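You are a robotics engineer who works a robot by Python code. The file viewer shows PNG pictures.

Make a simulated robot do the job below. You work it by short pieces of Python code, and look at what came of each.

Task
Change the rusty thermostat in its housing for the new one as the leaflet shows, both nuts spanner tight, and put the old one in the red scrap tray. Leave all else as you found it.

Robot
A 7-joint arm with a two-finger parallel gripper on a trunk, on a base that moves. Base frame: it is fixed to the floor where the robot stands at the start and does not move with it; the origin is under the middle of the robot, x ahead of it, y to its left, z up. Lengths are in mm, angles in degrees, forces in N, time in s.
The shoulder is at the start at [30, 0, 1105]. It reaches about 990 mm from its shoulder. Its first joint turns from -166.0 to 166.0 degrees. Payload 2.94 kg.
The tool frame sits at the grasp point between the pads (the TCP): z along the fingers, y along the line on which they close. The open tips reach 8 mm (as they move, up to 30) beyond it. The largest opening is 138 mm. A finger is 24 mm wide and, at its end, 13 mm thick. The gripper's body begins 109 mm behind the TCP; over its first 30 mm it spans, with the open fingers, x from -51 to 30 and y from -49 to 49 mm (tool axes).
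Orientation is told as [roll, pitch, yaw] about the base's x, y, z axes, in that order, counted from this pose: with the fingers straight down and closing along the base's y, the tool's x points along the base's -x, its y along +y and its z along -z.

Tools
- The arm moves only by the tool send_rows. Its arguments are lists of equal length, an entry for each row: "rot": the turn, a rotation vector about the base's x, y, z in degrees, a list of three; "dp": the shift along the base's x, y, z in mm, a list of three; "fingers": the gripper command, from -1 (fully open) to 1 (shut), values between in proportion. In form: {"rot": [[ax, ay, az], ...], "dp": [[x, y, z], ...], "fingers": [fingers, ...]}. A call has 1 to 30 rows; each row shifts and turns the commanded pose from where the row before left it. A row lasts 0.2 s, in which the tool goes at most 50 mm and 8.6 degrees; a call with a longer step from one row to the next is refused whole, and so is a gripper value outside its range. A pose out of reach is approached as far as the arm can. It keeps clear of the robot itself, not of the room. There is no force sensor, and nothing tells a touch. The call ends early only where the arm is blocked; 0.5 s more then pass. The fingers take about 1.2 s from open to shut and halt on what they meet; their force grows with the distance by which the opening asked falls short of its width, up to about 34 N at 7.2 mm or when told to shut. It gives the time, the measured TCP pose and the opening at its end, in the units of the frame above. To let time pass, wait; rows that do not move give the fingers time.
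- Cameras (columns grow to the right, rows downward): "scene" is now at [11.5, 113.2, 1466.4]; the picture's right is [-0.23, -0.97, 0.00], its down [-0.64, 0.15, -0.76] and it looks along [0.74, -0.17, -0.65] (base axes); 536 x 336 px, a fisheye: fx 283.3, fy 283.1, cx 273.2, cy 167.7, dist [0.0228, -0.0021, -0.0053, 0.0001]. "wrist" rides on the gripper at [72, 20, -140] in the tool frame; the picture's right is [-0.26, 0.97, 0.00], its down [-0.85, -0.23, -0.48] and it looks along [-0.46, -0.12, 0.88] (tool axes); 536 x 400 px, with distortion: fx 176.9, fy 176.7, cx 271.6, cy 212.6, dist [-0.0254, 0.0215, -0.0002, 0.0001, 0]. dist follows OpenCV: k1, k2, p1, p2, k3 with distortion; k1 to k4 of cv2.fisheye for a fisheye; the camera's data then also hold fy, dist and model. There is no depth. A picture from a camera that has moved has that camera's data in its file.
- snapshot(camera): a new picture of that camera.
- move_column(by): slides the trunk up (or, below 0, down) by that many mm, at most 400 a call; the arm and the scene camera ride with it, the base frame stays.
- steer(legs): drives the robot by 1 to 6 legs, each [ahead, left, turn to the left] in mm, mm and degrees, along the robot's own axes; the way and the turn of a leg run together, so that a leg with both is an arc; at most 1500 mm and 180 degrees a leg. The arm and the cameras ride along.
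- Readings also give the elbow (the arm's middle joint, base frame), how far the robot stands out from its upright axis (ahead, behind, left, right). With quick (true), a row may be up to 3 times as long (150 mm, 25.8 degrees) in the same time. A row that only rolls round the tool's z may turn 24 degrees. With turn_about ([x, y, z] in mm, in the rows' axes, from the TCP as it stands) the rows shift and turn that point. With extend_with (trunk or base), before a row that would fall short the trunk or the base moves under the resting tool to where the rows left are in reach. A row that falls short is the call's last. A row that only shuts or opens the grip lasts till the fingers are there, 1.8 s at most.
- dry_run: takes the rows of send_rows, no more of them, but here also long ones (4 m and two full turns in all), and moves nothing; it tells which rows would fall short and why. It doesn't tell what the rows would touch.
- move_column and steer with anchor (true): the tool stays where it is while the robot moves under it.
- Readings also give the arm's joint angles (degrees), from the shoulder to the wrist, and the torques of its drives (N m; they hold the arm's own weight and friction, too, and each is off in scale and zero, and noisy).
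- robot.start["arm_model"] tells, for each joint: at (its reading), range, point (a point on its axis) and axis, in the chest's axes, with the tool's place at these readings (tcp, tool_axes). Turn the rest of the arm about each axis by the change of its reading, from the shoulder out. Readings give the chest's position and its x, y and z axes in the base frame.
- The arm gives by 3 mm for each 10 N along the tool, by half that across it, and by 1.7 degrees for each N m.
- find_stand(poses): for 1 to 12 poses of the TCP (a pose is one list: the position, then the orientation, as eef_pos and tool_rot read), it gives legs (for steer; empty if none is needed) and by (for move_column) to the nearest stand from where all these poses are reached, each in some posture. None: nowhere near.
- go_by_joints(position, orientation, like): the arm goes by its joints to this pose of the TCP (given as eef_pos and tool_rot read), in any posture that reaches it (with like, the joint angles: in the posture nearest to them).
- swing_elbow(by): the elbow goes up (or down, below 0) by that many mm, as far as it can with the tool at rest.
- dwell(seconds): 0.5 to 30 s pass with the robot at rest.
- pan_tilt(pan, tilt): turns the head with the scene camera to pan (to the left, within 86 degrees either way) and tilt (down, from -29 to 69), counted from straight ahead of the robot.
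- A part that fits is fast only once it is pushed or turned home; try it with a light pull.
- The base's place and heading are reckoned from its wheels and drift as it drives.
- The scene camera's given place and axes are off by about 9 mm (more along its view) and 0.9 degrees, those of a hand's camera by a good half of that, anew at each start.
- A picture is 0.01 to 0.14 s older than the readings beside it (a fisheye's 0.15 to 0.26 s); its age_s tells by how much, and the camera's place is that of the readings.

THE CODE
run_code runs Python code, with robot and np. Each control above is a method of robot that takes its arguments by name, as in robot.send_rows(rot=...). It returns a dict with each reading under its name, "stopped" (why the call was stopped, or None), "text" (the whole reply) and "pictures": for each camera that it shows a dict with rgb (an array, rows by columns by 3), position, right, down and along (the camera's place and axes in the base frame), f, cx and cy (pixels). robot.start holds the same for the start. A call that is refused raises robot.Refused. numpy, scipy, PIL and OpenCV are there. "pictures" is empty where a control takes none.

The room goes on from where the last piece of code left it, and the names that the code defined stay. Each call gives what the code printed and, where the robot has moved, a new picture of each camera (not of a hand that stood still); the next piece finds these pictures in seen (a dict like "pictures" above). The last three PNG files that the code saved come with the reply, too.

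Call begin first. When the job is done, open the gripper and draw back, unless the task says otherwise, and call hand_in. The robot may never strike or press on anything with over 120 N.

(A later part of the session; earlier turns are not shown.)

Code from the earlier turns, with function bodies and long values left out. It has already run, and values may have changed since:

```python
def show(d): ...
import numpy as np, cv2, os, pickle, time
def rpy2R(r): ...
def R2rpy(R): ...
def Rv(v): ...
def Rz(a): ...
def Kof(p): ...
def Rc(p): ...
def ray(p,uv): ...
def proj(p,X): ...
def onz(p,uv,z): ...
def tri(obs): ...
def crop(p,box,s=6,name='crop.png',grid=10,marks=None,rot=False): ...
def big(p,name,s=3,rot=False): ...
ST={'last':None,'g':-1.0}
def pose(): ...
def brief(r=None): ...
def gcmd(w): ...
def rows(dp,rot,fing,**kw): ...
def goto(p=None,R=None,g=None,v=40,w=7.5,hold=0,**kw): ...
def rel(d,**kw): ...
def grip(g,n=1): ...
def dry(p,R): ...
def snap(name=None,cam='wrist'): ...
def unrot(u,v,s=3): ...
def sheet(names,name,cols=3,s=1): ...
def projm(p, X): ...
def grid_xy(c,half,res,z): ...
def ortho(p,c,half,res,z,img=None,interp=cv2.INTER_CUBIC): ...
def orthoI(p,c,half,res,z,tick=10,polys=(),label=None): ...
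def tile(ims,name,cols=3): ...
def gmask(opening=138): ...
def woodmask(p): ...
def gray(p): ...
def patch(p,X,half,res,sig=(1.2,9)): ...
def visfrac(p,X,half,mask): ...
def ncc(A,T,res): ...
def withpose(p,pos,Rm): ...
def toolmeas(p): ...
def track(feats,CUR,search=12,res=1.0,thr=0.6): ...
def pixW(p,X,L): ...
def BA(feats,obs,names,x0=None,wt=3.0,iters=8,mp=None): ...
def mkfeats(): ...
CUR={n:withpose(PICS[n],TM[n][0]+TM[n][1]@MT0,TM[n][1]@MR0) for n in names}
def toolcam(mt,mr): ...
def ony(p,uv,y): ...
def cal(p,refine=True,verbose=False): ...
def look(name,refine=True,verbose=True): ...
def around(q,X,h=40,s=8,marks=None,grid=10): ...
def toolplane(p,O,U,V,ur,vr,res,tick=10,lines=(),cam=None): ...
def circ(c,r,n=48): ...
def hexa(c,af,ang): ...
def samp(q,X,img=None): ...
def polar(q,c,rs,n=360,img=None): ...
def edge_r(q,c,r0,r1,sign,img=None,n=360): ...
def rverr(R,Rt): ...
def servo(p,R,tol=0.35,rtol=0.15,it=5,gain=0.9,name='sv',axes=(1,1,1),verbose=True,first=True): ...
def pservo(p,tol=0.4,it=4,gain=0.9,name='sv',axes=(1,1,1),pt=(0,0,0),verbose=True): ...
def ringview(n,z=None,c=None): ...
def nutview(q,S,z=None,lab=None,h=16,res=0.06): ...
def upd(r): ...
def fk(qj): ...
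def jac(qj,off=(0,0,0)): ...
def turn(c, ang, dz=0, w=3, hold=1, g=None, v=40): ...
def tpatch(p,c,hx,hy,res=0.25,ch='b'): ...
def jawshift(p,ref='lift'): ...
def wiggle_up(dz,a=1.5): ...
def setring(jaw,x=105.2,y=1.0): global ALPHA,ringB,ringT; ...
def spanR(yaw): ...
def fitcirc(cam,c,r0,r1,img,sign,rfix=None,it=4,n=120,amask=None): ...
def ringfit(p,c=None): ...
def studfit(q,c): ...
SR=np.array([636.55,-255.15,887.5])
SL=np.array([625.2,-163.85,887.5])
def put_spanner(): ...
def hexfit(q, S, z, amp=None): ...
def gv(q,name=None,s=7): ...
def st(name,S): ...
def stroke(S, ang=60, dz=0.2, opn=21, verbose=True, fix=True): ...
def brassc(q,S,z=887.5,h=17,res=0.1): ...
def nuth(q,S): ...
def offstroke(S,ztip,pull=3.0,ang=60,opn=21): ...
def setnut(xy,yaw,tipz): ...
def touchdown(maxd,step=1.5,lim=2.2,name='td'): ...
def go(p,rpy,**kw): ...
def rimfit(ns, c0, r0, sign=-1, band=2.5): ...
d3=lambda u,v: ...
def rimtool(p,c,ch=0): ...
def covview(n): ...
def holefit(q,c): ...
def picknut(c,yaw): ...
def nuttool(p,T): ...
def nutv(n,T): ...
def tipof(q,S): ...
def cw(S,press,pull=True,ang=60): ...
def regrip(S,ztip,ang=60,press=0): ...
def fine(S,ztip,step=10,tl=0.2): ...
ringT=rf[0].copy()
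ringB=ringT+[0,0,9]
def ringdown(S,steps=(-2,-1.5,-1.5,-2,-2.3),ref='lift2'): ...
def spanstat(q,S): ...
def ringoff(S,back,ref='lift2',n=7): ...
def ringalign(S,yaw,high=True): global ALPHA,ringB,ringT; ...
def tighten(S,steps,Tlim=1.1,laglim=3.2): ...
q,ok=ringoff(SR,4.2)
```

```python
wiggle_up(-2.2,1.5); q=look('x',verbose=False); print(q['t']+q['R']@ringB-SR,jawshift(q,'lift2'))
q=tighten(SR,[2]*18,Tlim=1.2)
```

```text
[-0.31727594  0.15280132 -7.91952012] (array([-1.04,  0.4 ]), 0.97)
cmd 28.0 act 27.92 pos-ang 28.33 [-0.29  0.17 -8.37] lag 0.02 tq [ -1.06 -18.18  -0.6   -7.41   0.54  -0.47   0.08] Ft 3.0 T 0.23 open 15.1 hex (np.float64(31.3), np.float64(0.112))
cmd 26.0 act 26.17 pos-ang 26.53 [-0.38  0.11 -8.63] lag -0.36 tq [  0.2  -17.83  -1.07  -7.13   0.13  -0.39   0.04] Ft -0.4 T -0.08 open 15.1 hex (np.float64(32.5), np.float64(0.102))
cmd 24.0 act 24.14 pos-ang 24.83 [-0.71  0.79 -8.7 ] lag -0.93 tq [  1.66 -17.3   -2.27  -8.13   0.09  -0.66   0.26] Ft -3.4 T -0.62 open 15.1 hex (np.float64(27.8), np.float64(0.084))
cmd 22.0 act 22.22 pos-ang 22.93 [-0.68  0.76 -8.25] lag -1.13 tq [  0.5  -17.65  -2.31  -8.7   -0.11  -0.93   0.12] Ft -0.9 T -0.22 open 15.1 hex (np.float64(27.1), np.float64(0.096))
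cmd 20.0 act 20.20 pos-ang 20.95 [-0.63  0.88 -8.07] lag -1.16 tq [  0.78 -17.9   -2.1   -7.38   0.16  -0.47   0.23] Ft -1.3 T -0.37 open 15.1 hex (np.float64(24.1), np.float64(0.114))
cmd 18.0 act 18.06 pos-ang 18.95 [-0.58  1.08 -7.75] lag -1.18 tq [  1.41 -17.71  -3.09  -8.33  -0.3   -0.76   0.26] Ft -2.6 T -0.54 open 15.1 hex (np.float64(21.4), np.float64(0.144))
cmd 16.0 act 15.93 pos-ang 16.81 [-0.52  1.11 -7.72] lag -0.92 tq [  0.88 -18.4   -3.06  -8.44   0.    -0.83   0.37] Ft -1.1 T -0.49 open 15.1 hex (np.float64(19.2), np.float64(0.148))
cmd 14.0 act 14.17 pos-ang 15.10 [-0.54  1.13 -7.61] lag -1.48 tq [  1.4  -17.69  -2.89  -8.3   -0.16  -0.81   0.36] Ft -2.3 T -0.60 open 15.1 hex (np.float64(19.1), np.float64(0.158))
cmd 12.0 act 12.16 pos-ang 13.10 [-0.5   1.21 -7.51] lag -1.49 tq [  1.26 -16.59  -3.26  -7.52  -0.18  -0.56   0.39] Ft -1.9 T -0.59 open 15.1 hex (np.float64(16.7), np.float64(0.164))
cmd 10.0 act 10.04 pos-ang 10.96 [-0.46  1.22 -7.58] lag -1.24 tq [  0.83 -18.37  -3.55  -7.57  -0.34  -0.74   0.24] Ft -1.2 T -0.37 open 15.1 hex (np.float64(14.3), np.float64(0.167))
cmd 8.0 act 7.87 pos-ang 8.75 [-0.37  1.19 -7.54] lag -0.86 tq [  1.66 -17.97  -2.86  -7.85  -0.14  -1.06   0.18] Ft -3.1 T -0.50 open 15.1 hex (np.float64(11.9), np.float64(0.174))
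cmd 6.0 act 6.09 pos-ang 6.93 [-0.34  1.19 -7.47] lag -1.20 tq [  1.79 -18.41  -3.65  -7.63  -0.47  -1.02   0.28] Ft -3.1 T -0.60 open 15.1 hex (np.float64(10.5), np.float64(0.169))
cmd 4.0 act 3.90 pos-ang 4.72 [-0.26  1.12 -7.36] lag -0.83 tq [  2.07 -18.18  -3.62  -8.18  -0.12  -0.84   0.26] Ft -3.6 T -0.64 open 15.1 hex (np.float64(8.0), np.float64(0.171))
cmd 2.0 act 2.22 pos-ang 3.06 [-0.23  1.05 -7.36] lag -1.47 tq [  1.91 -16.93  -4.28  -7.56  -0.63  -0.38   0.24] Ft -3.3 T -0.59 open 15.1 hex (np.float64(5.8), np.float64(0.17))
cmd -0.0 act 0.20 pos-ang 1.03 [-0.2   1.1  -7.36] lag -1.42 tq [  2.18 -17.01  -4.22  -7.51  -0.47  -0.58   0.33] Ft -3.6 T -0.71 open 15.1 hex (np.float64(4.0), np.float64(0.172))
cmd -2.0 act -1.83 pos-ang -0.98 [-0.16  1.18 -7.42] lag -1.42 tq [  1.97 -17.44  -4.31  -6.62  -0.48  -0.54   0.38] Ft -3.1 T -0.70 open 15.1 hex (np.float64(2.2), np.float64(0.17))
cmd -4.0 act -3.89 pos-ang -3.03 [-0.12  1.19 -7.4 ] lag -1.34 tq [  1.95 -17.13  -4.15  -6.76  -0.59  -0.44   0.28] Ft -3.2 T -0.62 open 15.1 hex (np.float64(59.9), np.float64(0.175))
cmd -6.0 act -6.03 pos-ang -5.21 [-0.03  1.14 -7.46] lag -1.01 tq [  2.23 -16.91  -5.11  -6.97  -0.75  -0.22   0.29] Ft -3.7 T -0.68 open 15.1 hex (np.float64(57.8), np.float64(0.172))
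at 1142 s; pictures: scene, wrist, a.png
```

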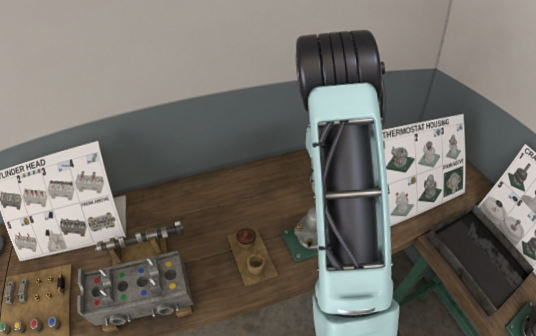

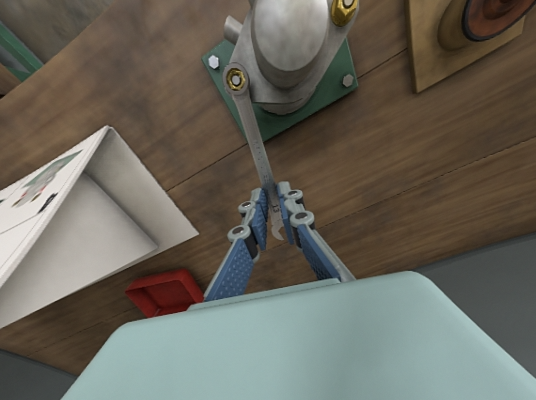

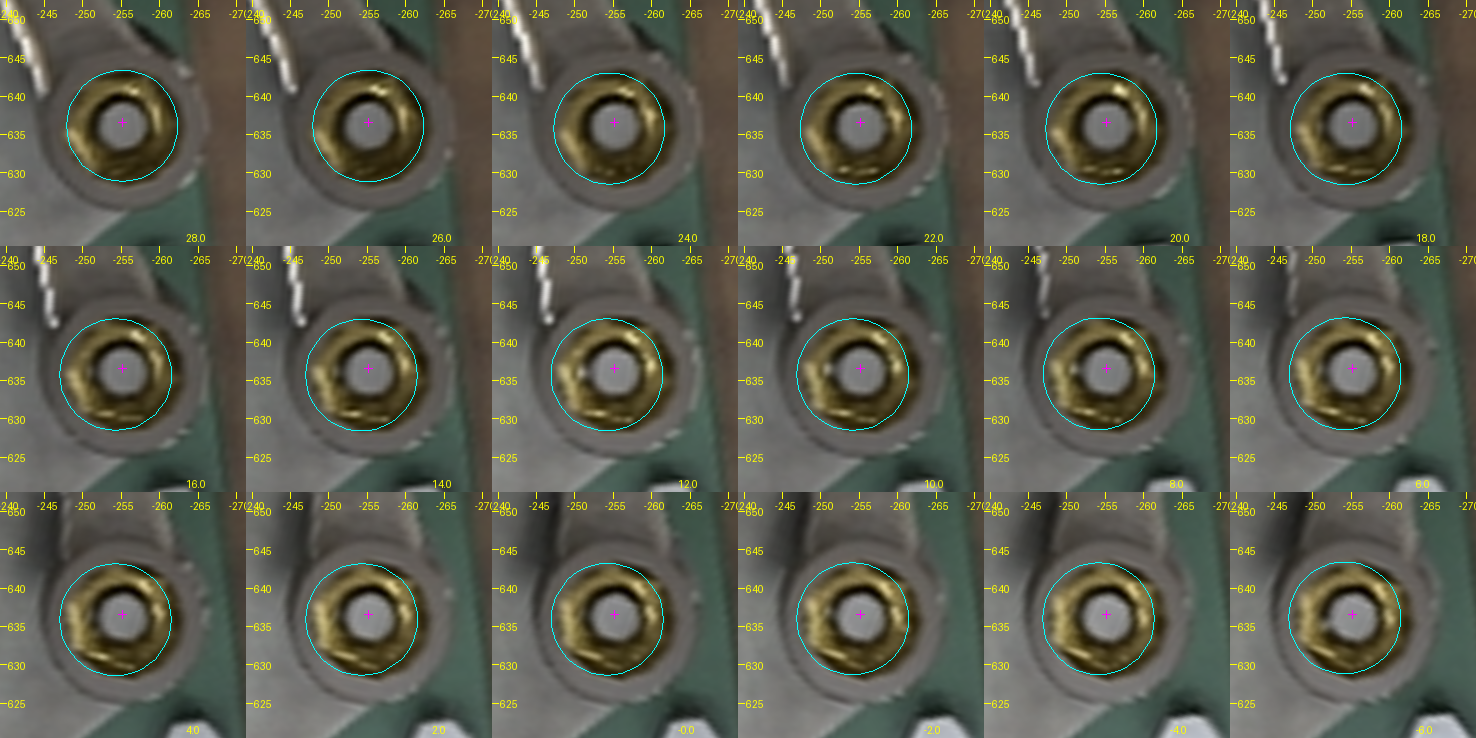

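```python
q=tighten(SR,[2]*15,Tlim=1.4,laglim=4)
```

```text
cmd -8.0 act -7.67 pos-ang -6.83 [-0.02  1.15 -7.53] lag -0.73 tq [  2.53 -17.31  -4.16  -7.3   -0.47  -0.35   0.33] Ft -4.1 T -0.77 open 15.1 hex (np.float64(56.6), np.float64(0.168))
cmd -10.0 act -9.70 pos-ang -8.87 [ 0.03  1.16 -7.55] lag -0.67 tq [  1.97 -17.63  -4.32  -6.43  -0.55  -0.52   0.24] Ft -3.2 T -0.58 open 15.1 hex (np.float64(54.1), np.float64(0.171))
cmd -12.0 act -11.78 pos-ang -11.00 [ 0.08  1.09 -7.64] lag -0.43 tq [  2.3  -16.98  -4.82  -6.95  -0.63  -0.59   0.29] Ft -3.7 T -0.68 open 15.1 hex (np.float64(51.9), np.float64(0.163))
cmd -14.0 act -13.98 pos-ang -13.18 [ 0.12  1.06 -7.47] lag -0.12 tq [  3.38 -16.97  -5.26  -6.63  -1.02  -0.27   0.2 ] Ft -5.9 T -0.82 open 15.1 hex (np.float64(49.9), np.float64(0.151))
cmd -16.0 act -15.64 pos-ang -14.87 [ 0.19  0.95 -7.26] lag -0.70 tq [  2.9  -17.99  -5.03  -6.22  -0.8   -0.34   0.4 ] Ft -4.6 T -0.89 open 15.1 hex (np.float64(47.3), np.float64(0.15))
cmd -18.0 act -17.68 pos-ang -16.91 [ 0.21  1.01 -7.27] lag -0.66 tq [  2.94 -17.62  -4.76  -6.82  -0.6   -0.49   0.39] Ft -4.7 T -0.88 open 15.1 hex (np.float64(45.6), np.float64(0.146))
cmd -20.0 act -19.58 pos-ang -18.81 [ 0.38  1.03 -6.9 ] lag -0.84 tq [  3.21 -16.44  -4.8   -6.48  -0.8   -0.3    0.36] Ft -5.2 T -0.91 open 15.1 hex (np.float64(44.5), np.float64(0.141))
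cmd -22.0 act -21.65 pos-ang -20.79 [ 0.38  1.1  -7.17] lag -0.90 tq [  2.42 -17.18  -5.68  -5.8   -1.04  -0.15   0.38] Ft -3.7 T -0.77 open 15.1 hex (np.float64(42.2), np.float64(0.137))
cmd -24.0 act -23.69 pos-ang -22.87 [ 0.45  1.08 -7.03] lag -0.77 tq [  2.74 -17.21  -5.1   -6.02  -0.85   0.03   0.33] Ft -4.4 T -0.80 open 15.1 hex (np.float64(40.0), np.float64(0.146))
cmd -26.0 act -25.66 pos-ang -24.81 [ 0.53  1.17 -7.18] lag -0.90 tq [  2.88 -17.04  -5.22  -7.33  -0.74  -0.33   0.32] Ft -4.7 T -0.82 open 15.1 hex (np.float64(39.0), np.float64(0.139))
cmd -28.0 act -27.78 pos-ang -26.92 [ 0.61  1.17 -7.08] lag -0.73 tq [  2.72 -17.03  -5.76  -6.14  -1.16   0.09   0.38] Ft -4.3 T -0.83 open 15.1 hex (np.float64(36.8), np.float64(0.145))
cmd -30.0 act -29.63 pos-ang -28.76 [ 0.67  1.05 -7.1 ] lag -1.03 tq [  2.83 -17.07  -5.22  -5.09  -1.11   0.12   0.37] Ft -4.5 T -0.85 open 15.1 hex (np.float64(35.5), np.float64(0.143))
cmd -32.0 act -31.60 pos-ang -30.79 [ 0.69  1.01 -7.06] lag -1.00 tq [  3.45 -15.97  -5.12  -5.29  -1.01   0.23   0.37] Ft -5.7 T -0.97 open 15.1 hex (np.float64(33.7), np.float64(0.144))
cmd -34.0 act -33.51 pos-ang -32.64 [ 0.77  1.   -7.25] lag -1.31 tq [  2.66 -17.11  -5.55  -4.68  -1.07  -0.25   0.29] Ft -4.4 T -0.75 open 15.1 hex (np.float64(32.5), np.float64(0.146))
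cmd -36.0 act -35.28 pos-ang -34.39 [ 0.86  1.09 -7.04] lag -1.79 tq [  3.35 -17.23  -5.92  -6.28  -1.08  -0.29   0.48] Ft -5.3 T -1.04 open 15.1 hex (np.float64(30.8), np.float64(0.144))
at 1153 s; pictures: scene, wrist, a.png
```

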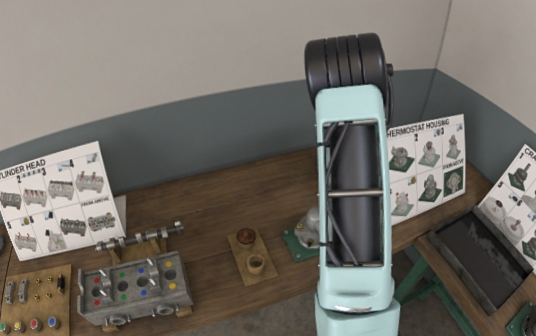

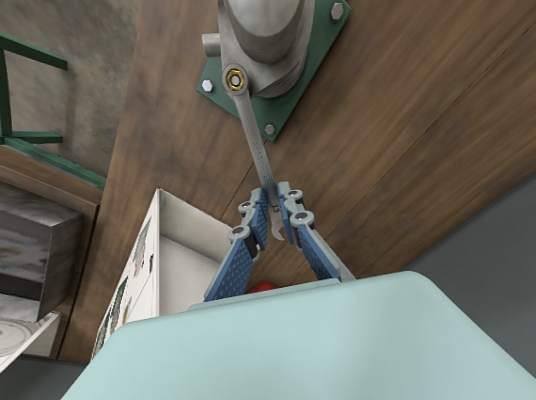

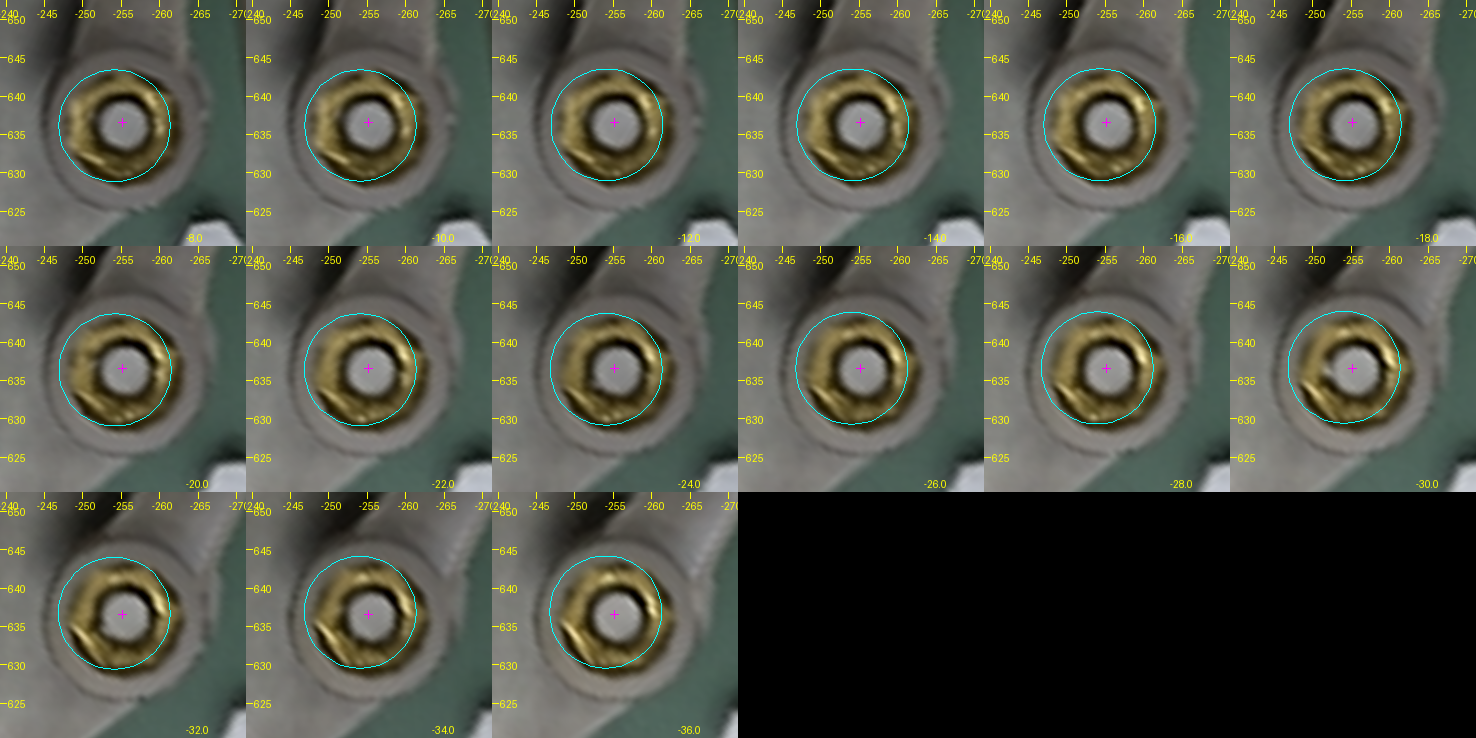

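```python
q,ok=ringoff(SR,5.5); print(ok)
if ok:
    q=ringalign(SL,34.7,high=True)
    tile([nutview(q,SL),ringview('sv')],'b.png',2)
```

```text
cmd -30.5 act -31.01 pos-ang -30.93 [-0.39 -0.22 -8.57] lag 2.02 tq [  0.27 -19.23  -2.69  -7.2    0.25   0.03   0.01] Ft -0.5 T -0.06 open 15.1 hex (np.float64(30.1), np.float64(0.159))
[-0.38 -0.3  -6.01] (array([-1.25, -0.16]), 0.97) [-0.37, -18.21, -2.12, -7.28, 0.41, 0.18, 0.1]
[-0.1  -0.06 -3.84] (array([-1.38, -0.13]), 0.97) [-0.68, -19.46, -2.83, -7.26, 0.49, 0.03, 0.22]
[-0.24 -0.05 -1.71] (array([-1.48, -0.11]), 0.97) [-0.34, -19.46, -2.95, -7.9, 0.09, -0.04, 0.08]
[-0.72 -0.    0.02] (array([-1.54, -0.16]), 0.97) [0.03, -19.46, -3.1, -7.37, 0.14, -0.22, -0.07]
[-0.51 -0.83  2.85] (array([-1.43, -0.14]), 0.98) [-0.32, -18.47, -2.74, -7.4, 0.15, -0.35, -0.02]
[-1.02 -0.02  5.81] (array([-1.39, -0.16]), 0.97) [0.43, -18.14, -2.69, -7.74, 0.14, -0.12, -0.01]
[-0.26  1.11  6.16] (array([-1.46, -0.15]), 0.97) [-0.19, -19.08, -2.62, -7.51, -0.01, -0.04, 0.04]
True
ring [105.00898253  -0.51767164  26.396     ] alpha 2.622873462154435
  pservo 0 n 92 [-1.05 -0.31 -5.71] [-0.05  2.39 34.38]
  pservo 1 n 90 [-0.08  0.52 -0.08] [-0.06  2.35 34.38]
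(array([105.00244605,  -0.44053117,  26.396     ]), np.float64(7.265555720545008), np.float64(0.11066824056813951))
  pservo 0 n 90 [ 0.06  0.54 -0.  ] [-0.04  2.37 34.38]
  pservo 1 n 90 [ 0.47 -0.41 -0.  ] [-0.05  2.4  34.41]
  pservo 2 n 90 [ 0.59 -0.03 -0.  ] [-0.05  2.39 34.38]
  pservo 3 n 90 [-0.43  0.26 -0.  ] [-0.04  2.39 34.39]
  pservo 4 n 90 [-0.42  0.23  0.  ] [-0.06  2.39 34.38]
  pservo 5 n 88 [0.58 0.05 0.  ] [-0.06  2.38 34.38]
  pservo 6 n 90 [0.51 0.01 0.  ] [-0.05  2.37 34.39]
[-0.51018534 -0.01427837  2.76972459] [-0.05101083  2.37037953 34.39291144]
at 1170 s; pictures: scene, wrist, b.png
```

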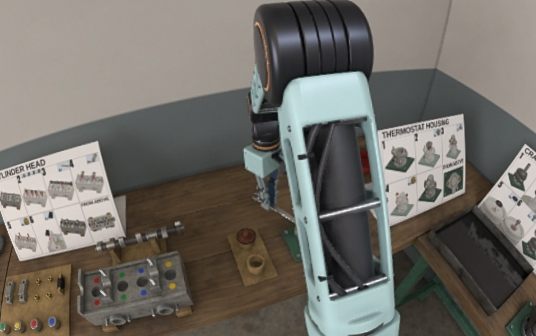

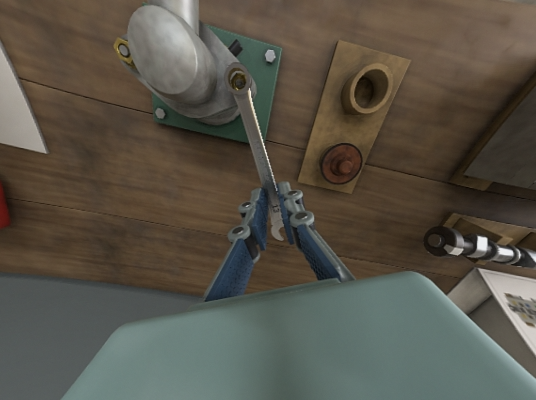

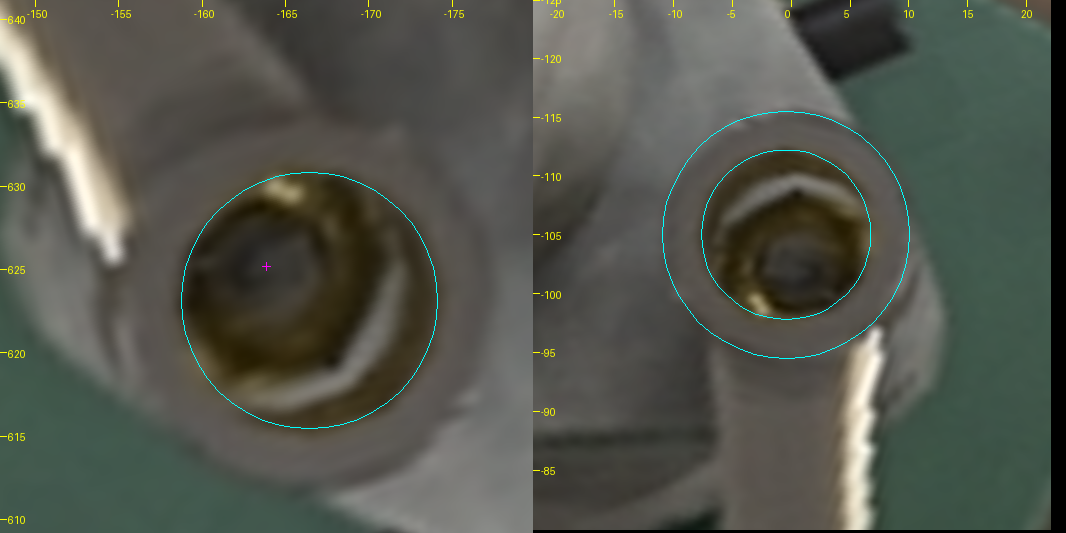

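```python
def seat_ring(S):
    j0=jawshift(look('x',verbose=False),'lift2')[0][0]
    for k in range(9):
        q=look('d',verbose=False); rb=q['t']+q['R']@ringB-S; j=jawshift(q,'lift2')[0][0]; depth=rb[2]+5.2*(j-j0)
        print(k,rb.round(2),'jaw %.2f depth %.1f'%(j,depth))
        if depth<-5.6: return True
        if j-j0>0.9: return False
        if depth>-0.8 and np.abs(rb[:2]).max()>0.45: rel([-0.5*rb[0],-0.5*rb[1],0])
        if depth<-1.2 or j-j0>0.3: wiggle_up(-1.8,1.2)
        else: rel([0,0,-1.6],hold=1)
    return False
rel([0.3,0,0],hold=1); ok=seat_ring(SL); print(ok)
if ok: q=tighten(SL,[3]*21+[2],Tlim=1.4,laglim=4)
else: tile([nutview(CUR['d'],SL),ringview('d')],'a.png',2)
```

```text
0 [ 0.16 -0.2   3.03] jaw -1.62 depth 2.8
1 [ 0.14 -0.12  1.48] jaw -1.60 depth 1.3
2 [-0.81 -0.03 -0.29] jaw -1.69 depth -0.9
3 [ 0.31 -0.14 -1.64] jaw -1.66 depth -2.1
4 [ 0.11 -0.23 -3.46] jaw -1.63 depth -3.8
5 [ 0.03 -0.28 -5.02] jaw -1.66 depth -5.5
6 [ 0.13 -0.35 -6.27] jaw -1.59 depth -6.4
True
cmd 31.7 act 31.44 pos-ang 31.41 [ 0.07 -0.68 -6.76] lag 0.01 tq [ -1.07 -17.47  -0.45  -7.78   0.42  -0.98   0.07] Ft 2.8 T 0.23 open 15.1 hex (np.float64(28.6), np.float64(0.072))
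cmd 28.7 act 29.01 pos-ang 29.37 [-0.36  0.04 -6.66] lag -1.77 tq [ -0.31 -18.14  -1.37  -8.53   0.29  -1.25   0.29] Ft 1.4 T -0.14 open 15.1 hex (np.float64(29.2), np.float64(0.08))
cmd 25.7 act 25.94 pos-ang 26.43 [-0.4   0.33 -6.43] lag -1.89 tq [ -0.18 -17.31  -1.98  -8.49   0.15  -1.21   0.27] Ft 1.1 T -0.16 open 15.1 hex (np.float64(26.7), np.float64(0.107))
cmd 22.7 act 23.13 pos-ang 23.67 [-0.43  0.44 -6.32] lag -2.32 tq [  1.02 -17.9   -2.08  -8.49   0.15  -0.93   0.28] Ft -1.7 T -0.46 open 15.1 hex (np.float64(24.6), np.float64(0.103))
cmd 19.7 act 20.15 pos-ang 20.83 [-0.39  0.65 -6.3 ] lag -2.61 tq [  0.64 -17.3   -2.37  -8.58   0.16  -1.14   0.3 ] Ft -0.8 T -0.38 open 15.1 hex (np.float64(19.1), np.float64(0.089))
cmd 16.7 act 17.22 pos-ang 17.87 [-0.45  0.67 -6.2 ] lag -2.67 tq [ -0.08 -16.9   -2.58  -8.04   0.1   -1.25   0.3 ] Ft 0.8 T -0.21 open 15.1 hex (np.float64(16.7), np.float64(0.097))
cmd 13.7 act 14.19 pos-ang 14.82 [-0.39  0.73 -6.22] lag -2.56 tq [  1.43 -18.08  -3.14  -8.12  -0.19  -1.09   0.23] Ft -2.6 T -0.50 open 15.1 hex (np.float64(13.7), np.float64(0.095))
cmd 10.7 act 11.20 pos-ang 11.93 [-0.37  0.98 -6.17] lag -2.76 tq [  1.34 -17.61  -3.61  -8.19  -0.27  -0.71   0.25] Ft -2.3 T -0.49 open 15.1 hex (np.float64(11.1), np.float64(0.116))
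cmd 7.7 act 7.99 pos-ang 8.65 [-0.26  0.81 -6.28] lag -2.21 tq [  1.68 -17.52  -3.1   -7.56  -0.18  -1.19   0.18] Ft -3.1 T -0.51 open 15.1 hex (np.float64(7.7), np.float64(0.131))
cmd 4.7 act 5.21 pos-ang 5.89 [-0.17  0.91 -6.38] lag -2.64 tq [  1.81 -16.68  -3.53  -7.05  -0.32  -0.5    0.34] Ft -3.0 T -0.66 open 15.1 hex (np.float64(5.9), np.float64(0.133))
cmd 1.7 act 2.12 pos-ang 2.91 [-0.06  1.01 -6.36] lag -2.66 tq [  1.64 -17.53  -4.26  -6.99  -0.58  -0.41   0.36] Ft -2.6 T -0.63 open 15.1 hex (np.float64(2.8), np.float64(0.138))
cmd -1.3 act -0.98 pos-ang -0.19 [-0.01  1.06 -6.42] lag -2.44 tq [  1.98 -16.05  -3.81  -6.89  -0.5   -0.49   0.26] Ft -3.4 T -0.62 open 15.1 hex (np.float64(0.9), np.float64(0.122))
cmd -4.3 act -3.82 pos-ang -2.90 [ 0.04  1.16 -6.34] lag -2.95 tq [  2.46 -15.66  -3.55  -7.03  -0.24  -0.4    0.17] Ft -4.5 T -0.65 open 15.1 hex (np.float64(59.9), np.float64(0.135))
cmd -7.3 act -6.87 pos-ang -5.97 [ 0.14  1.21 -6.39] lag -2.80 tq [  2.18 -15.21  -3.37  -6.85  -0.29  -0.38   0.33] Ft -3.6 T -0.72 open 15.1 hex (np.float64(57.3), np.float64(0.128))
cmd -10.3 act -9.87 pos-ang -9.02 [ 0.23  1.16 -6.4 ] lag -2.66 tq [  2.38 -17.05  -5.13  -6.7   -0.81  -0.44   0.29] Ft -4.1 T -0.72 open 15.1 hex (np.float64(54.2), np.float64(0.117))
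cmd -13.3 act -12.82 pos-ang -11.96 [ 0.3   1.08 -6.4 ] lag -2.75 tq [  2.13 -16.54  -5.13  -7.52  -0.68  -0.91   0.37] Ft -3.4 T -0.74 open 15.1 hex (np.float64(51.6), np.float64(0.102))
cmd -16.3 act -15.89 pos-ang -15.08 [ 0.38  1.08 -6.39] lag -2.49 tq [  2.27 -16.59  -5.12  -7.03  -0.78  -0.49   0.2 ] Ft -4.1 T -0.63 open 15.1 hex (np.float64(48.7), np.float64(0.104))
cmd -19.3 act -18.92 pos-ang -18.11 [ 0.51  1.01 -6.38] lag -2.40 tq [  1.91 -16.28  -5.28  -5.97  -0.76  -0.11   0.49] Ft -2.8 T -0.79 open 15.1 hex (np.float64(45.8), np.float64(0.091))
cmd -22.3 act -21.72 pos-ang -20.82 [ 0.59  1.13 -6.41] lag -2.89 tq [  2.48 -15.26  -5.24  -5.44  -0.84  -0.31   0.45] Ft -4.0 T -0.88 open 15.1 hex (np.float64(44.3), np.float64(0.083))
cmd -25.3 act -24.68 pos-ang -23.88 [ 0.66  1.03 -6.53] lag -2.75 tq [  3.17 -15.23  -5.69  -5.98  -0.9   -0.51   0.28] Ft -5.8 T -0.89 open 15.1 hex (np.float64(41.1), np.float64(0.073))
cmd -28.3 act -27.61 pos-ang -26.69 [ 0.71  1.12 -6.66] lag -3.04 tq [  2.66 -14.62  -5.28  -5.25  -1.03  -0.26   0.4 ] Ft -4.6 T -0.88 open 15.1 hex (np.float64(38.5), np.float64(0.075))
cmd -30.3 act -29.61 pos-ang -28.70 [ 0.83  0.99 -7.01] lag -3.01 tq [  3.08 -14.25  -5.07  -5.89  -0.78  -0.35   0.49] Ft -5.3 T -1.05 open 15.1 hex (np.float64(34.9), np.float64(0.093))
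at 1191 s; pictures: scene, wrist, a.png
```

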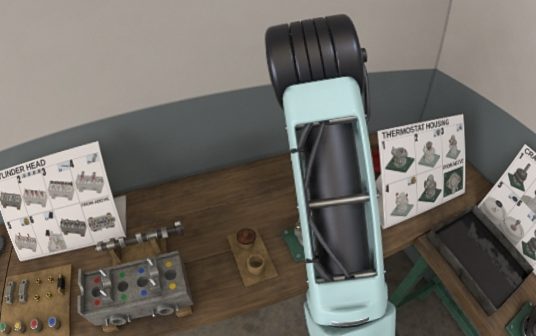

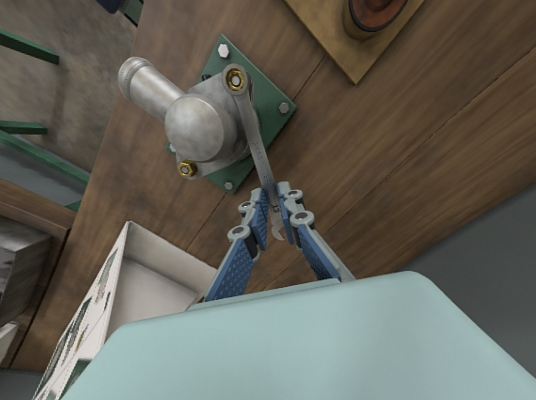

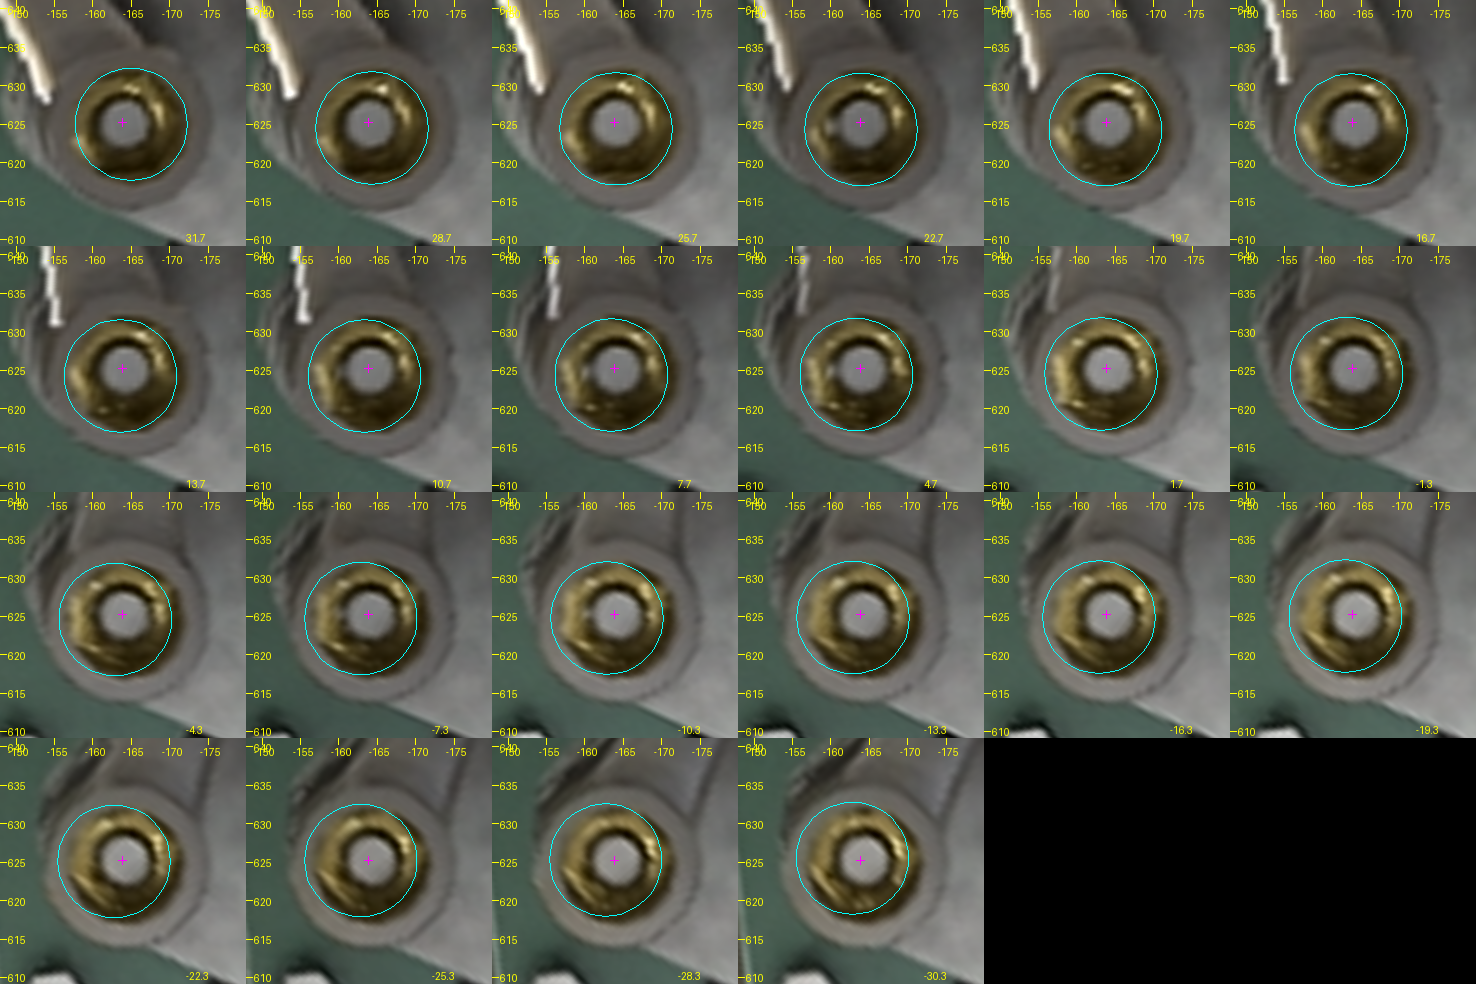

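```python
q,ok=ringoff(SL,5.8); print(ok)
if ok:
    q=ringalign(SL,35.8,high=False)
    ok=seat_ring(SL); print(ok)
    if ok:
        for k in range(2):
            wiggle_up(-1.5,1.2); q=look('d',verbose=False); print((q['t']+q['R']@ringB-SL).round(2),jawshift(q,'lift2'),ringfit(q)[0].round(2))
    tile([nutview(CUR['d'],SL),ringview('d')],'a.png',2)
```

```text
cmd -24.5 act -24.47 pos-ang -24.28 [ 0.19 -0.3  -8.04] lag -0.52 tq [ -0.09 -18.3   -1.97  -8.04   0.49  -0.85   0.02] Ft 0.2 T 0.00 open 15.1 hex (np.float64(35.9), np.float64(0.088))
[ 0.22 -0.38 -5.99] (array([-1.88,  0.06]), 0.97) [0.15, -17.84, -3.29, -8.81, 0.19, -0.74, -0.07]
[ 0.22 -0.3  -3.3 ] (array([-1.9 ,  0.11]), 0.97) [0.13, -16.54, -3.31, -7.63, 0.13, -0.08, 0.16]
[ 0.11  0.01 -0.59] (array([-1.9 ,  0.06]), 0.97) [-0.19, -17.5, -3.0, -6.84, 0.16, -0.18, -0.08]
[ 0.25 -0.34  2.04] (array([-1.88,  0.09]), 0.97) [-0.27, -17.78, -3.03, -7.4, 0.07, -0.08, 0.02]
[-0.27 -0.58  3.26] (array([-1.85,  0.07]), 0.97) [0.91, -17.35, -3.41, -7.57, -0.04, -0.09, -0.04]
[0.33 0.24 4.82] (array([-1.82,  0.09]), 0.97) [0.02, -17.38, -2.93, -7.07, -0.02, -0.27, 0.01]
[ 0.12 -0.2   6.31] (array([-1.77,  0.09]), 0.98) [0.2, -17.05, -3.0, -7.66, 0.06, -0.09, -0.09]
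True
ring [105.20911709  -0.46846494  28.268     ] alpha 3.539605934363753
  pservo 0 n 87 [-1.45  1.13 -3.53] [-0.11  3.53 35.45]
  pservo 1 n 91 [-0.65 -0.23  0.02] [-0.1   3.51 35.44]
(array([105.24153044,  -0.31791714,  28.268     ]), np.float64(7.309524689853874), np.float64(0.11214964612583023))
  pservo 0 n 88 [ 0.59 -0.67  0.  ] [-0.08  3.53 35.44]
  pservo 1 n 88 [0.74 0.34 0.  ] [-0.11  3.51 35.45]
  pservo 2 n 89 [ 0.51 -0.63  0.  ] [-0.12  3.52 35.43]
  pservo 3 n 89 [-0.33  0.61  0.  ] [-0.1   3.5  35.45]
  pservo 4 n 88 [ 0.46 -0.75  0.  ] [-0.14  3.53 35.43]
  pservo 5 n 88 [-0.37  0.55  0.  ] [-0.1   3.49 35.43]
  pservo 6 n 89 [-0.27  0.48  0.  ] [-0.13  3.5  35.44]
[ 0.26916197 -0.47865168  2.70864832] [-0.12762822  3.50464201 35.43616307]
0 [ 0.29 -0.5   2.7 ] jaw -1.83 depth 2.8
1 [-0.43  0.87  1.34] jaw -1.85 depth 1.3
2 [-0.34  0.75  0.03] jaw -1.89 depth -0.2
3 [ 0.56 -0.47 -1.41] jaw -1.92 depth -1.8
4 [ 0.2  -0.22 -3.15] jaw -1.83 depth -3.0
5 [ 1.42 -0.02 -6.69] jaw -1.03 depth -2.4
6 [ 1.69 -0.14 -8.79] jaw -0.61 depth -2.3
False
at 1214 s; pictures: scene, wrist, a.png
```

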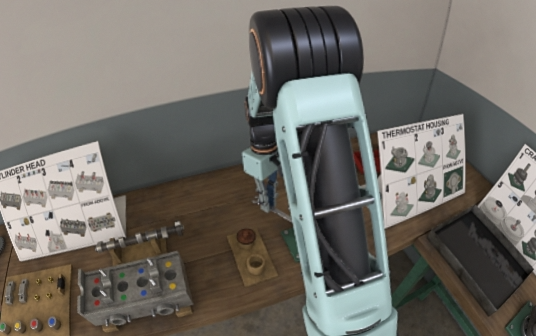

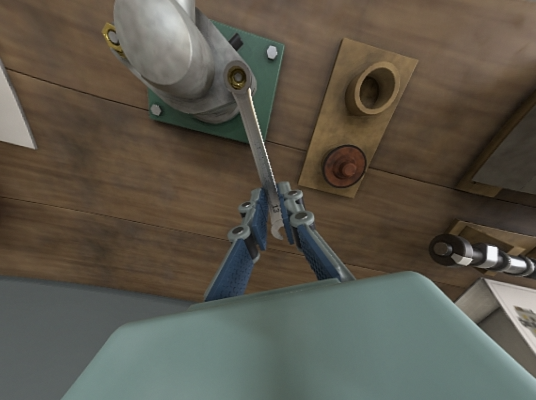

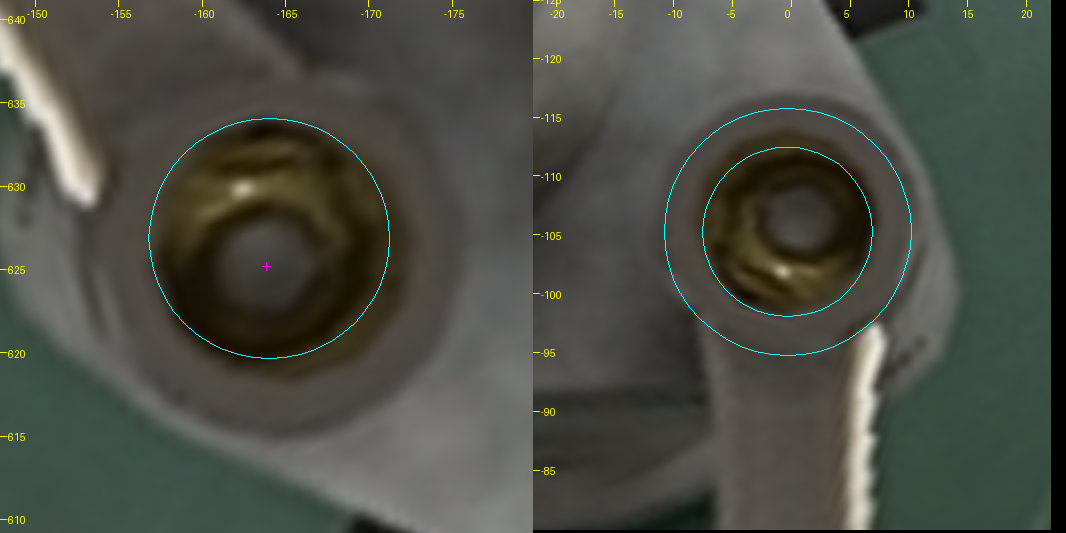

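```python
J0=-0.83
def ringalign(S,yaw,high=True):
    global ringT,ringB,ALPHA
    if not high: rel([0,0,8],v=8,hold=1)
    q=look('x',verbose=False); ST['op']=ST['cp']-q['t']; j=jawshift(q,'lift2')[0][0]; dz=-5.2*(j-J0); ALPHA=np.degrees(dz/117.)
    c=np.array([104.9,-0.3,21.04+dz]); ringT=ringfit(q,c)[0].copy(); ringB=ringT+9*np.array([-np.sin(np.radians(ALPHA)),0,1]); print('ring',ringT,'alpha',ALPHA,'jaw',j)
    R=spanR(yaw)
    if high:
        rel([0,0,40],v=15); go(S+[0,0,48]-R@ringB,R,v=25); go(S+[0,0,20]-R@ringB,R,v=15)
    else:
        cur=R2rpy(ST['cR'])[2]
        if abs(yaw-cur)>2: turn(ST['cp']+ST['cR']@ringB,yaw-cur,w=6,hold=0)
        go(S+[0,0,16]-R@ringB,R)
    q=pservo(S+[0,0,15],pt=ringB,tol=1.0,verbose=False)
    rel([0,0,-12.5],v=6,hold=1); q=look('x',verbose=False); rf=ringfit(q); print(rf); ringT=rf[0].copy(); ringB=ringT+9*np.array([-np.sin(np.radians(ALPHA)),0,1])
    q=pservo(S+[0,0,3],pt=ringB,tol=0.35,it=6,gain=0.6,axes=(1,1,0),verbose=False); print(q['t']+q['R']@ringB-S,R2rpy(q['R']))
    return q
def seat_ring(S,goal=-6.3):
    j0=jawshift(look('x',verbose=False),'lift2')[0][0]
    for k in range(12):
        q=look('d',verbose=False); rb=q['t']+q['R']@ringB-S; j=jawshift(q,'lift2')[0][0]; depth=rb[2]+5.2*(j-j0)
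        print(k,rb.round(2),'jaw %.2f depth %.1f'%(j,depth))
        if depth<goal: return True
        if j-j0>0.8: return depth<-5
        off=np.abs(rb[:2]).max()
        if depth>-1.5 and off>0.45: rel([-0.6*rb[0],-0.6*rb[1],-0.3],hold=1); continue
        if depth<-2.0: wiggle_up(-1.8,1.0)
        else: rel([0,0,-1.4],hold=1)
    return False
SLn=SL-[0,0,0.4]; SRn=SR-[0,0,0.4]
q=ringalign(SLn,35.8,high=False); ok=seat_ring(SLn); print(ok)
tile([nutview(CUR['d'],SLn),ringview('d')],'a.png',2)
```

```text
ring [104.64507999   0.39470792  20.208     ] alpha -0.4074366543152519 jaw -0.67
(array([104.72133899,   0.34579835,  20.208     ]), np.float64(7.229436305745894), np.float64(0.07896865036635993))
[-0.10000083  0.32015685  3.14628849] [-0.02429539 -0.4414022  35.56219646]
0 [-0.08  0.25  3.14] jaw -0.68 depth 2.8
1 [0.02 0.32 1.18] jaw -0.58 depth 1.4
2 [ 0.05  0.25 -0.11] jaw -0.51 depth 0.5
3 [ 0.06 -0.08 -1.27] jaw -0.48 depth -0.5
4 [-0.03 -0.06 -2.57] jaw -0.52 depth -2.1
5 [-0.43  0.01 -4.59] jaw -0.53 depth -4.1
6 [-0.42  0.02 -6.14] jaw -0.48 depth -5.4
7 [-0.12  0.14 -7.63] jaw -0.56 depth -7.3
True
at 1223 s; pictures: scene, wrist, a.png
```

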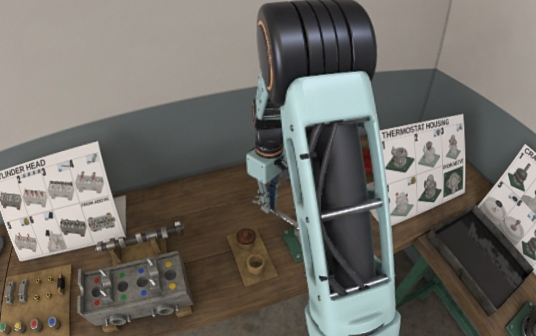

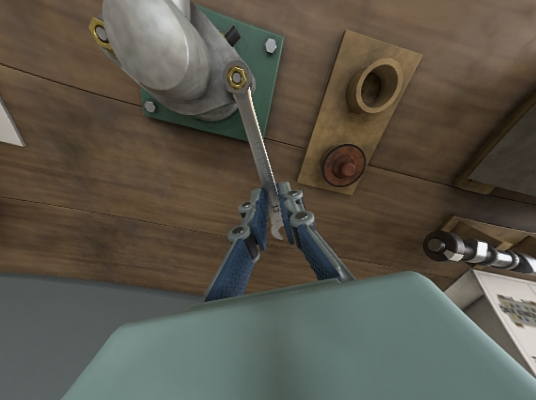

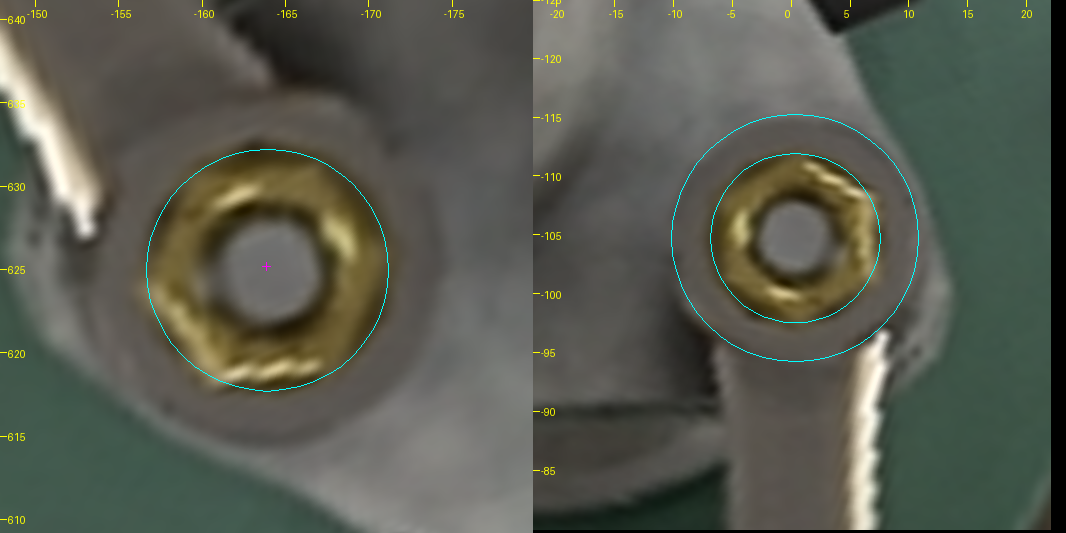

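```python
q=tighten(SLn,[3]*2+[2.5]*24,Tlim=2.0,laglim=5.5)
```

```text
cmd 32.8 act 32.60 pos-ang 32.47 [-0.19 -0.09 -7.84] lag 0.07 tq [ -0.4  -16.43  -1.37  -7.42   0.06  -0.49   0.06] Ft 1.2 T 0.06 open 15.1 hex (np.float64(36.1), np.float64(0.159))
cmd 29.8 act 30.42 pos-ang 31.24 [-1.18  1.51 -8.2 ] lag -3.15 tq [  1.46 -15.73  -3.83  -7.67  -0.33  -1.37   0.37] Ft -2.7 T -0.65 open 15.1 hex (np.float64(36.3), np.float64(0.186))
cmd 27.3 act 27.60 pos-ang 28.57 [-1.19  1.83 -7.67] lag -2.85 tq [  1.92 -15.39  -3.39  -7.93  -0.51  -1.61   0.34] Ft -3.8 T -0.74 open 15.1 hex (np.float64(34.8), np.float64(0.172))
cmd 24.8 act 25.18 pos-ang 26.26 [-1.19  2.12 -7.34] lag -3.19 tq [  2.53 -15.6   -4.27  -8.28  -0.68  -1.56   0.29] Ft -5.3 T -0.84 open 15.1 hex (np.float64(31.3), np.float64(0.172))
cmd 22.3 act 22.69 pos-ang 23.90 [-1.11  2.35 -7.21] lag -3.43 tq [  2.88 -15.02  -4.13  -8.86  -0.56  -1.45   0.33] Ft -5.8 T -0.94 open 15.1 hex (np.float64(28.9), np.float64(0.173))
cmd 19.8 act 20.55 pos-ang 21.66 [-1.05  2.2  -7.15] lag -3.89 tq [  2.49 -15.59  -4.49  -7.3   -0.74  -0.75   0.49] Ft -4.5 T -0.96 open 15.1 hex (np.float64(26.8), np.float64(0.178))
cmd 17.3 act 17.93 pos-ang 19.09 [-1.    2.45 -7.02] lag -3.77 tq [  2.65 -15.41  -4.23  -6.76  -0.66  -0.94   0.53] Ft -4.7 T -1.02 open 15.1 hex (np.float64(24.4), np.float64(0.181))
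cmd 14.8 act 15.32 pos-ang 16.62 [-0.88  2.64 -7.09] lag -3.82 tq [  1.98 -15.49  -4.29  -7.4   -0.58  -0.83   0.58] Ft -3.0 T -0.90 open 15.1 hex (np.float64(21.9), np.float64(0.186))
cmd 12.3 act 13.15 pos-ang 14.42 [-0.8   2.61 -7.18] lag -4.35 tq [  3.13 -15.36  -4.8   -8.21  -0.71  -1.22   0.45] Ft -5.7 T -1.05 open 15.1 hex (np.float64(19.7), np.float64(0.184))
cmd 9.8 act 10.65 pos-ang 11.93 [-0.66  2.69 -7.17] lag -4.37 tq [  3.28 -15.78  -5.38  -7.64  -0.73  -1.26   0.54] Ft -5.7 T -1.14 open 15.1 hex (np.float64(17.2), np.float64(0.182))
cmd 7.3 act 8.15 pos-ang 9.45 [-0.5   2.76 -7.17] lag -4.40 tq [  3.01 -14.66  -5.52  -6.73  -0.71  -0.95   0.5 ] Ft -5.2 T -1.04 open 15.1 hex (np.float64(14.7), np.float64(0.179))
cmd 4.8 act 5.57 pos-ang 6.81 [-0.4   2.68 -7.09] lag -4.13 tq [  3.72 -14.71  -5.07  -6.97  -0.68  -1.3    0.46] Ft -6.7 T -1.15 open 15.1 hex (np.float64(11.8), np.float64(0.175))
cmd 2.3 act 3.07 pos-ang 4.35 [-0.22  2.77 -7.1 ] lag -4.20 tq [  3.71 -15.91  -5.91  -7.2   -0.94  -1.3    0.49] Ft -6.5 T -1.17 open 15.1 hex (np.float64(9.8), np.float64(0.178))
cmd -0.2 act 0.50 pos-ang 1.75 [-0.11  2.75 -7.11] lag -4.02 tq [  4.52 -15.55  -5.68  -7.04  -1.01  -1.21   0.37] Ft -8.3 T -1.24 open 15.1 hex (np.float64(6.9), np.float64(0.173))
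cmd -2.7 act -2.04 pos-ang -0.78 [ 0.04  2.75 -7.12] lag -3.94 tq [  4.26 -15.57  -6.14  -7.1   -1.03  -0.76   0.45] Ft -7.6 T -1.24 open 15.1 hex (np.float64(4.6), np.float64(0.178))
cmd -5.2 act -4.54 pos-ang -3.29 [ 0.2   2.71 -7.21] lag -3.91 tq [  3.75 -16.33  -6.51  -6.84  -1.3   -0.38   0.59] Ft -6.3 T -1.24 open 15.1 hex (np.float64(1.8), np.float64(0.17))
cmd -7.7 act -6.70 pos-ang -5.35 [ 0.31  2.86 -7.35] lag -4.71 tq [  4.04 -16.06  -5.62  -5.9   -0.8   -0.61   0.63] Ft -6.7 T -1.33 open 15.1 hex (np.float64(0.2), np.float64(0.162))
cmd -10.2 act -9.23 pos-ang -7.87 [ 0.46  2.85 -7.4 ] lag -4.67 tq [  3.64 -15.74  -6.31  -5.31  -1.22  -0.44   0.62] Ft -5.9 T -1.24 open 15.1 hex (np.float64(57.9), np.float64(0.159))
cmd -12.7 act -11.41 pos-ang -9.71 [ 0.64  3.52 -7.73] lag -5.87 tq [  5.09 -15.37  -7.46  -5.48  -1.66  -0.44   0.81] Ft -8.4 T -1.69 open 15.1 hex (np.float64(56.3), np.float64(0.163))
firm
at 1236 s; pictures: scene, wrist, a.png
```

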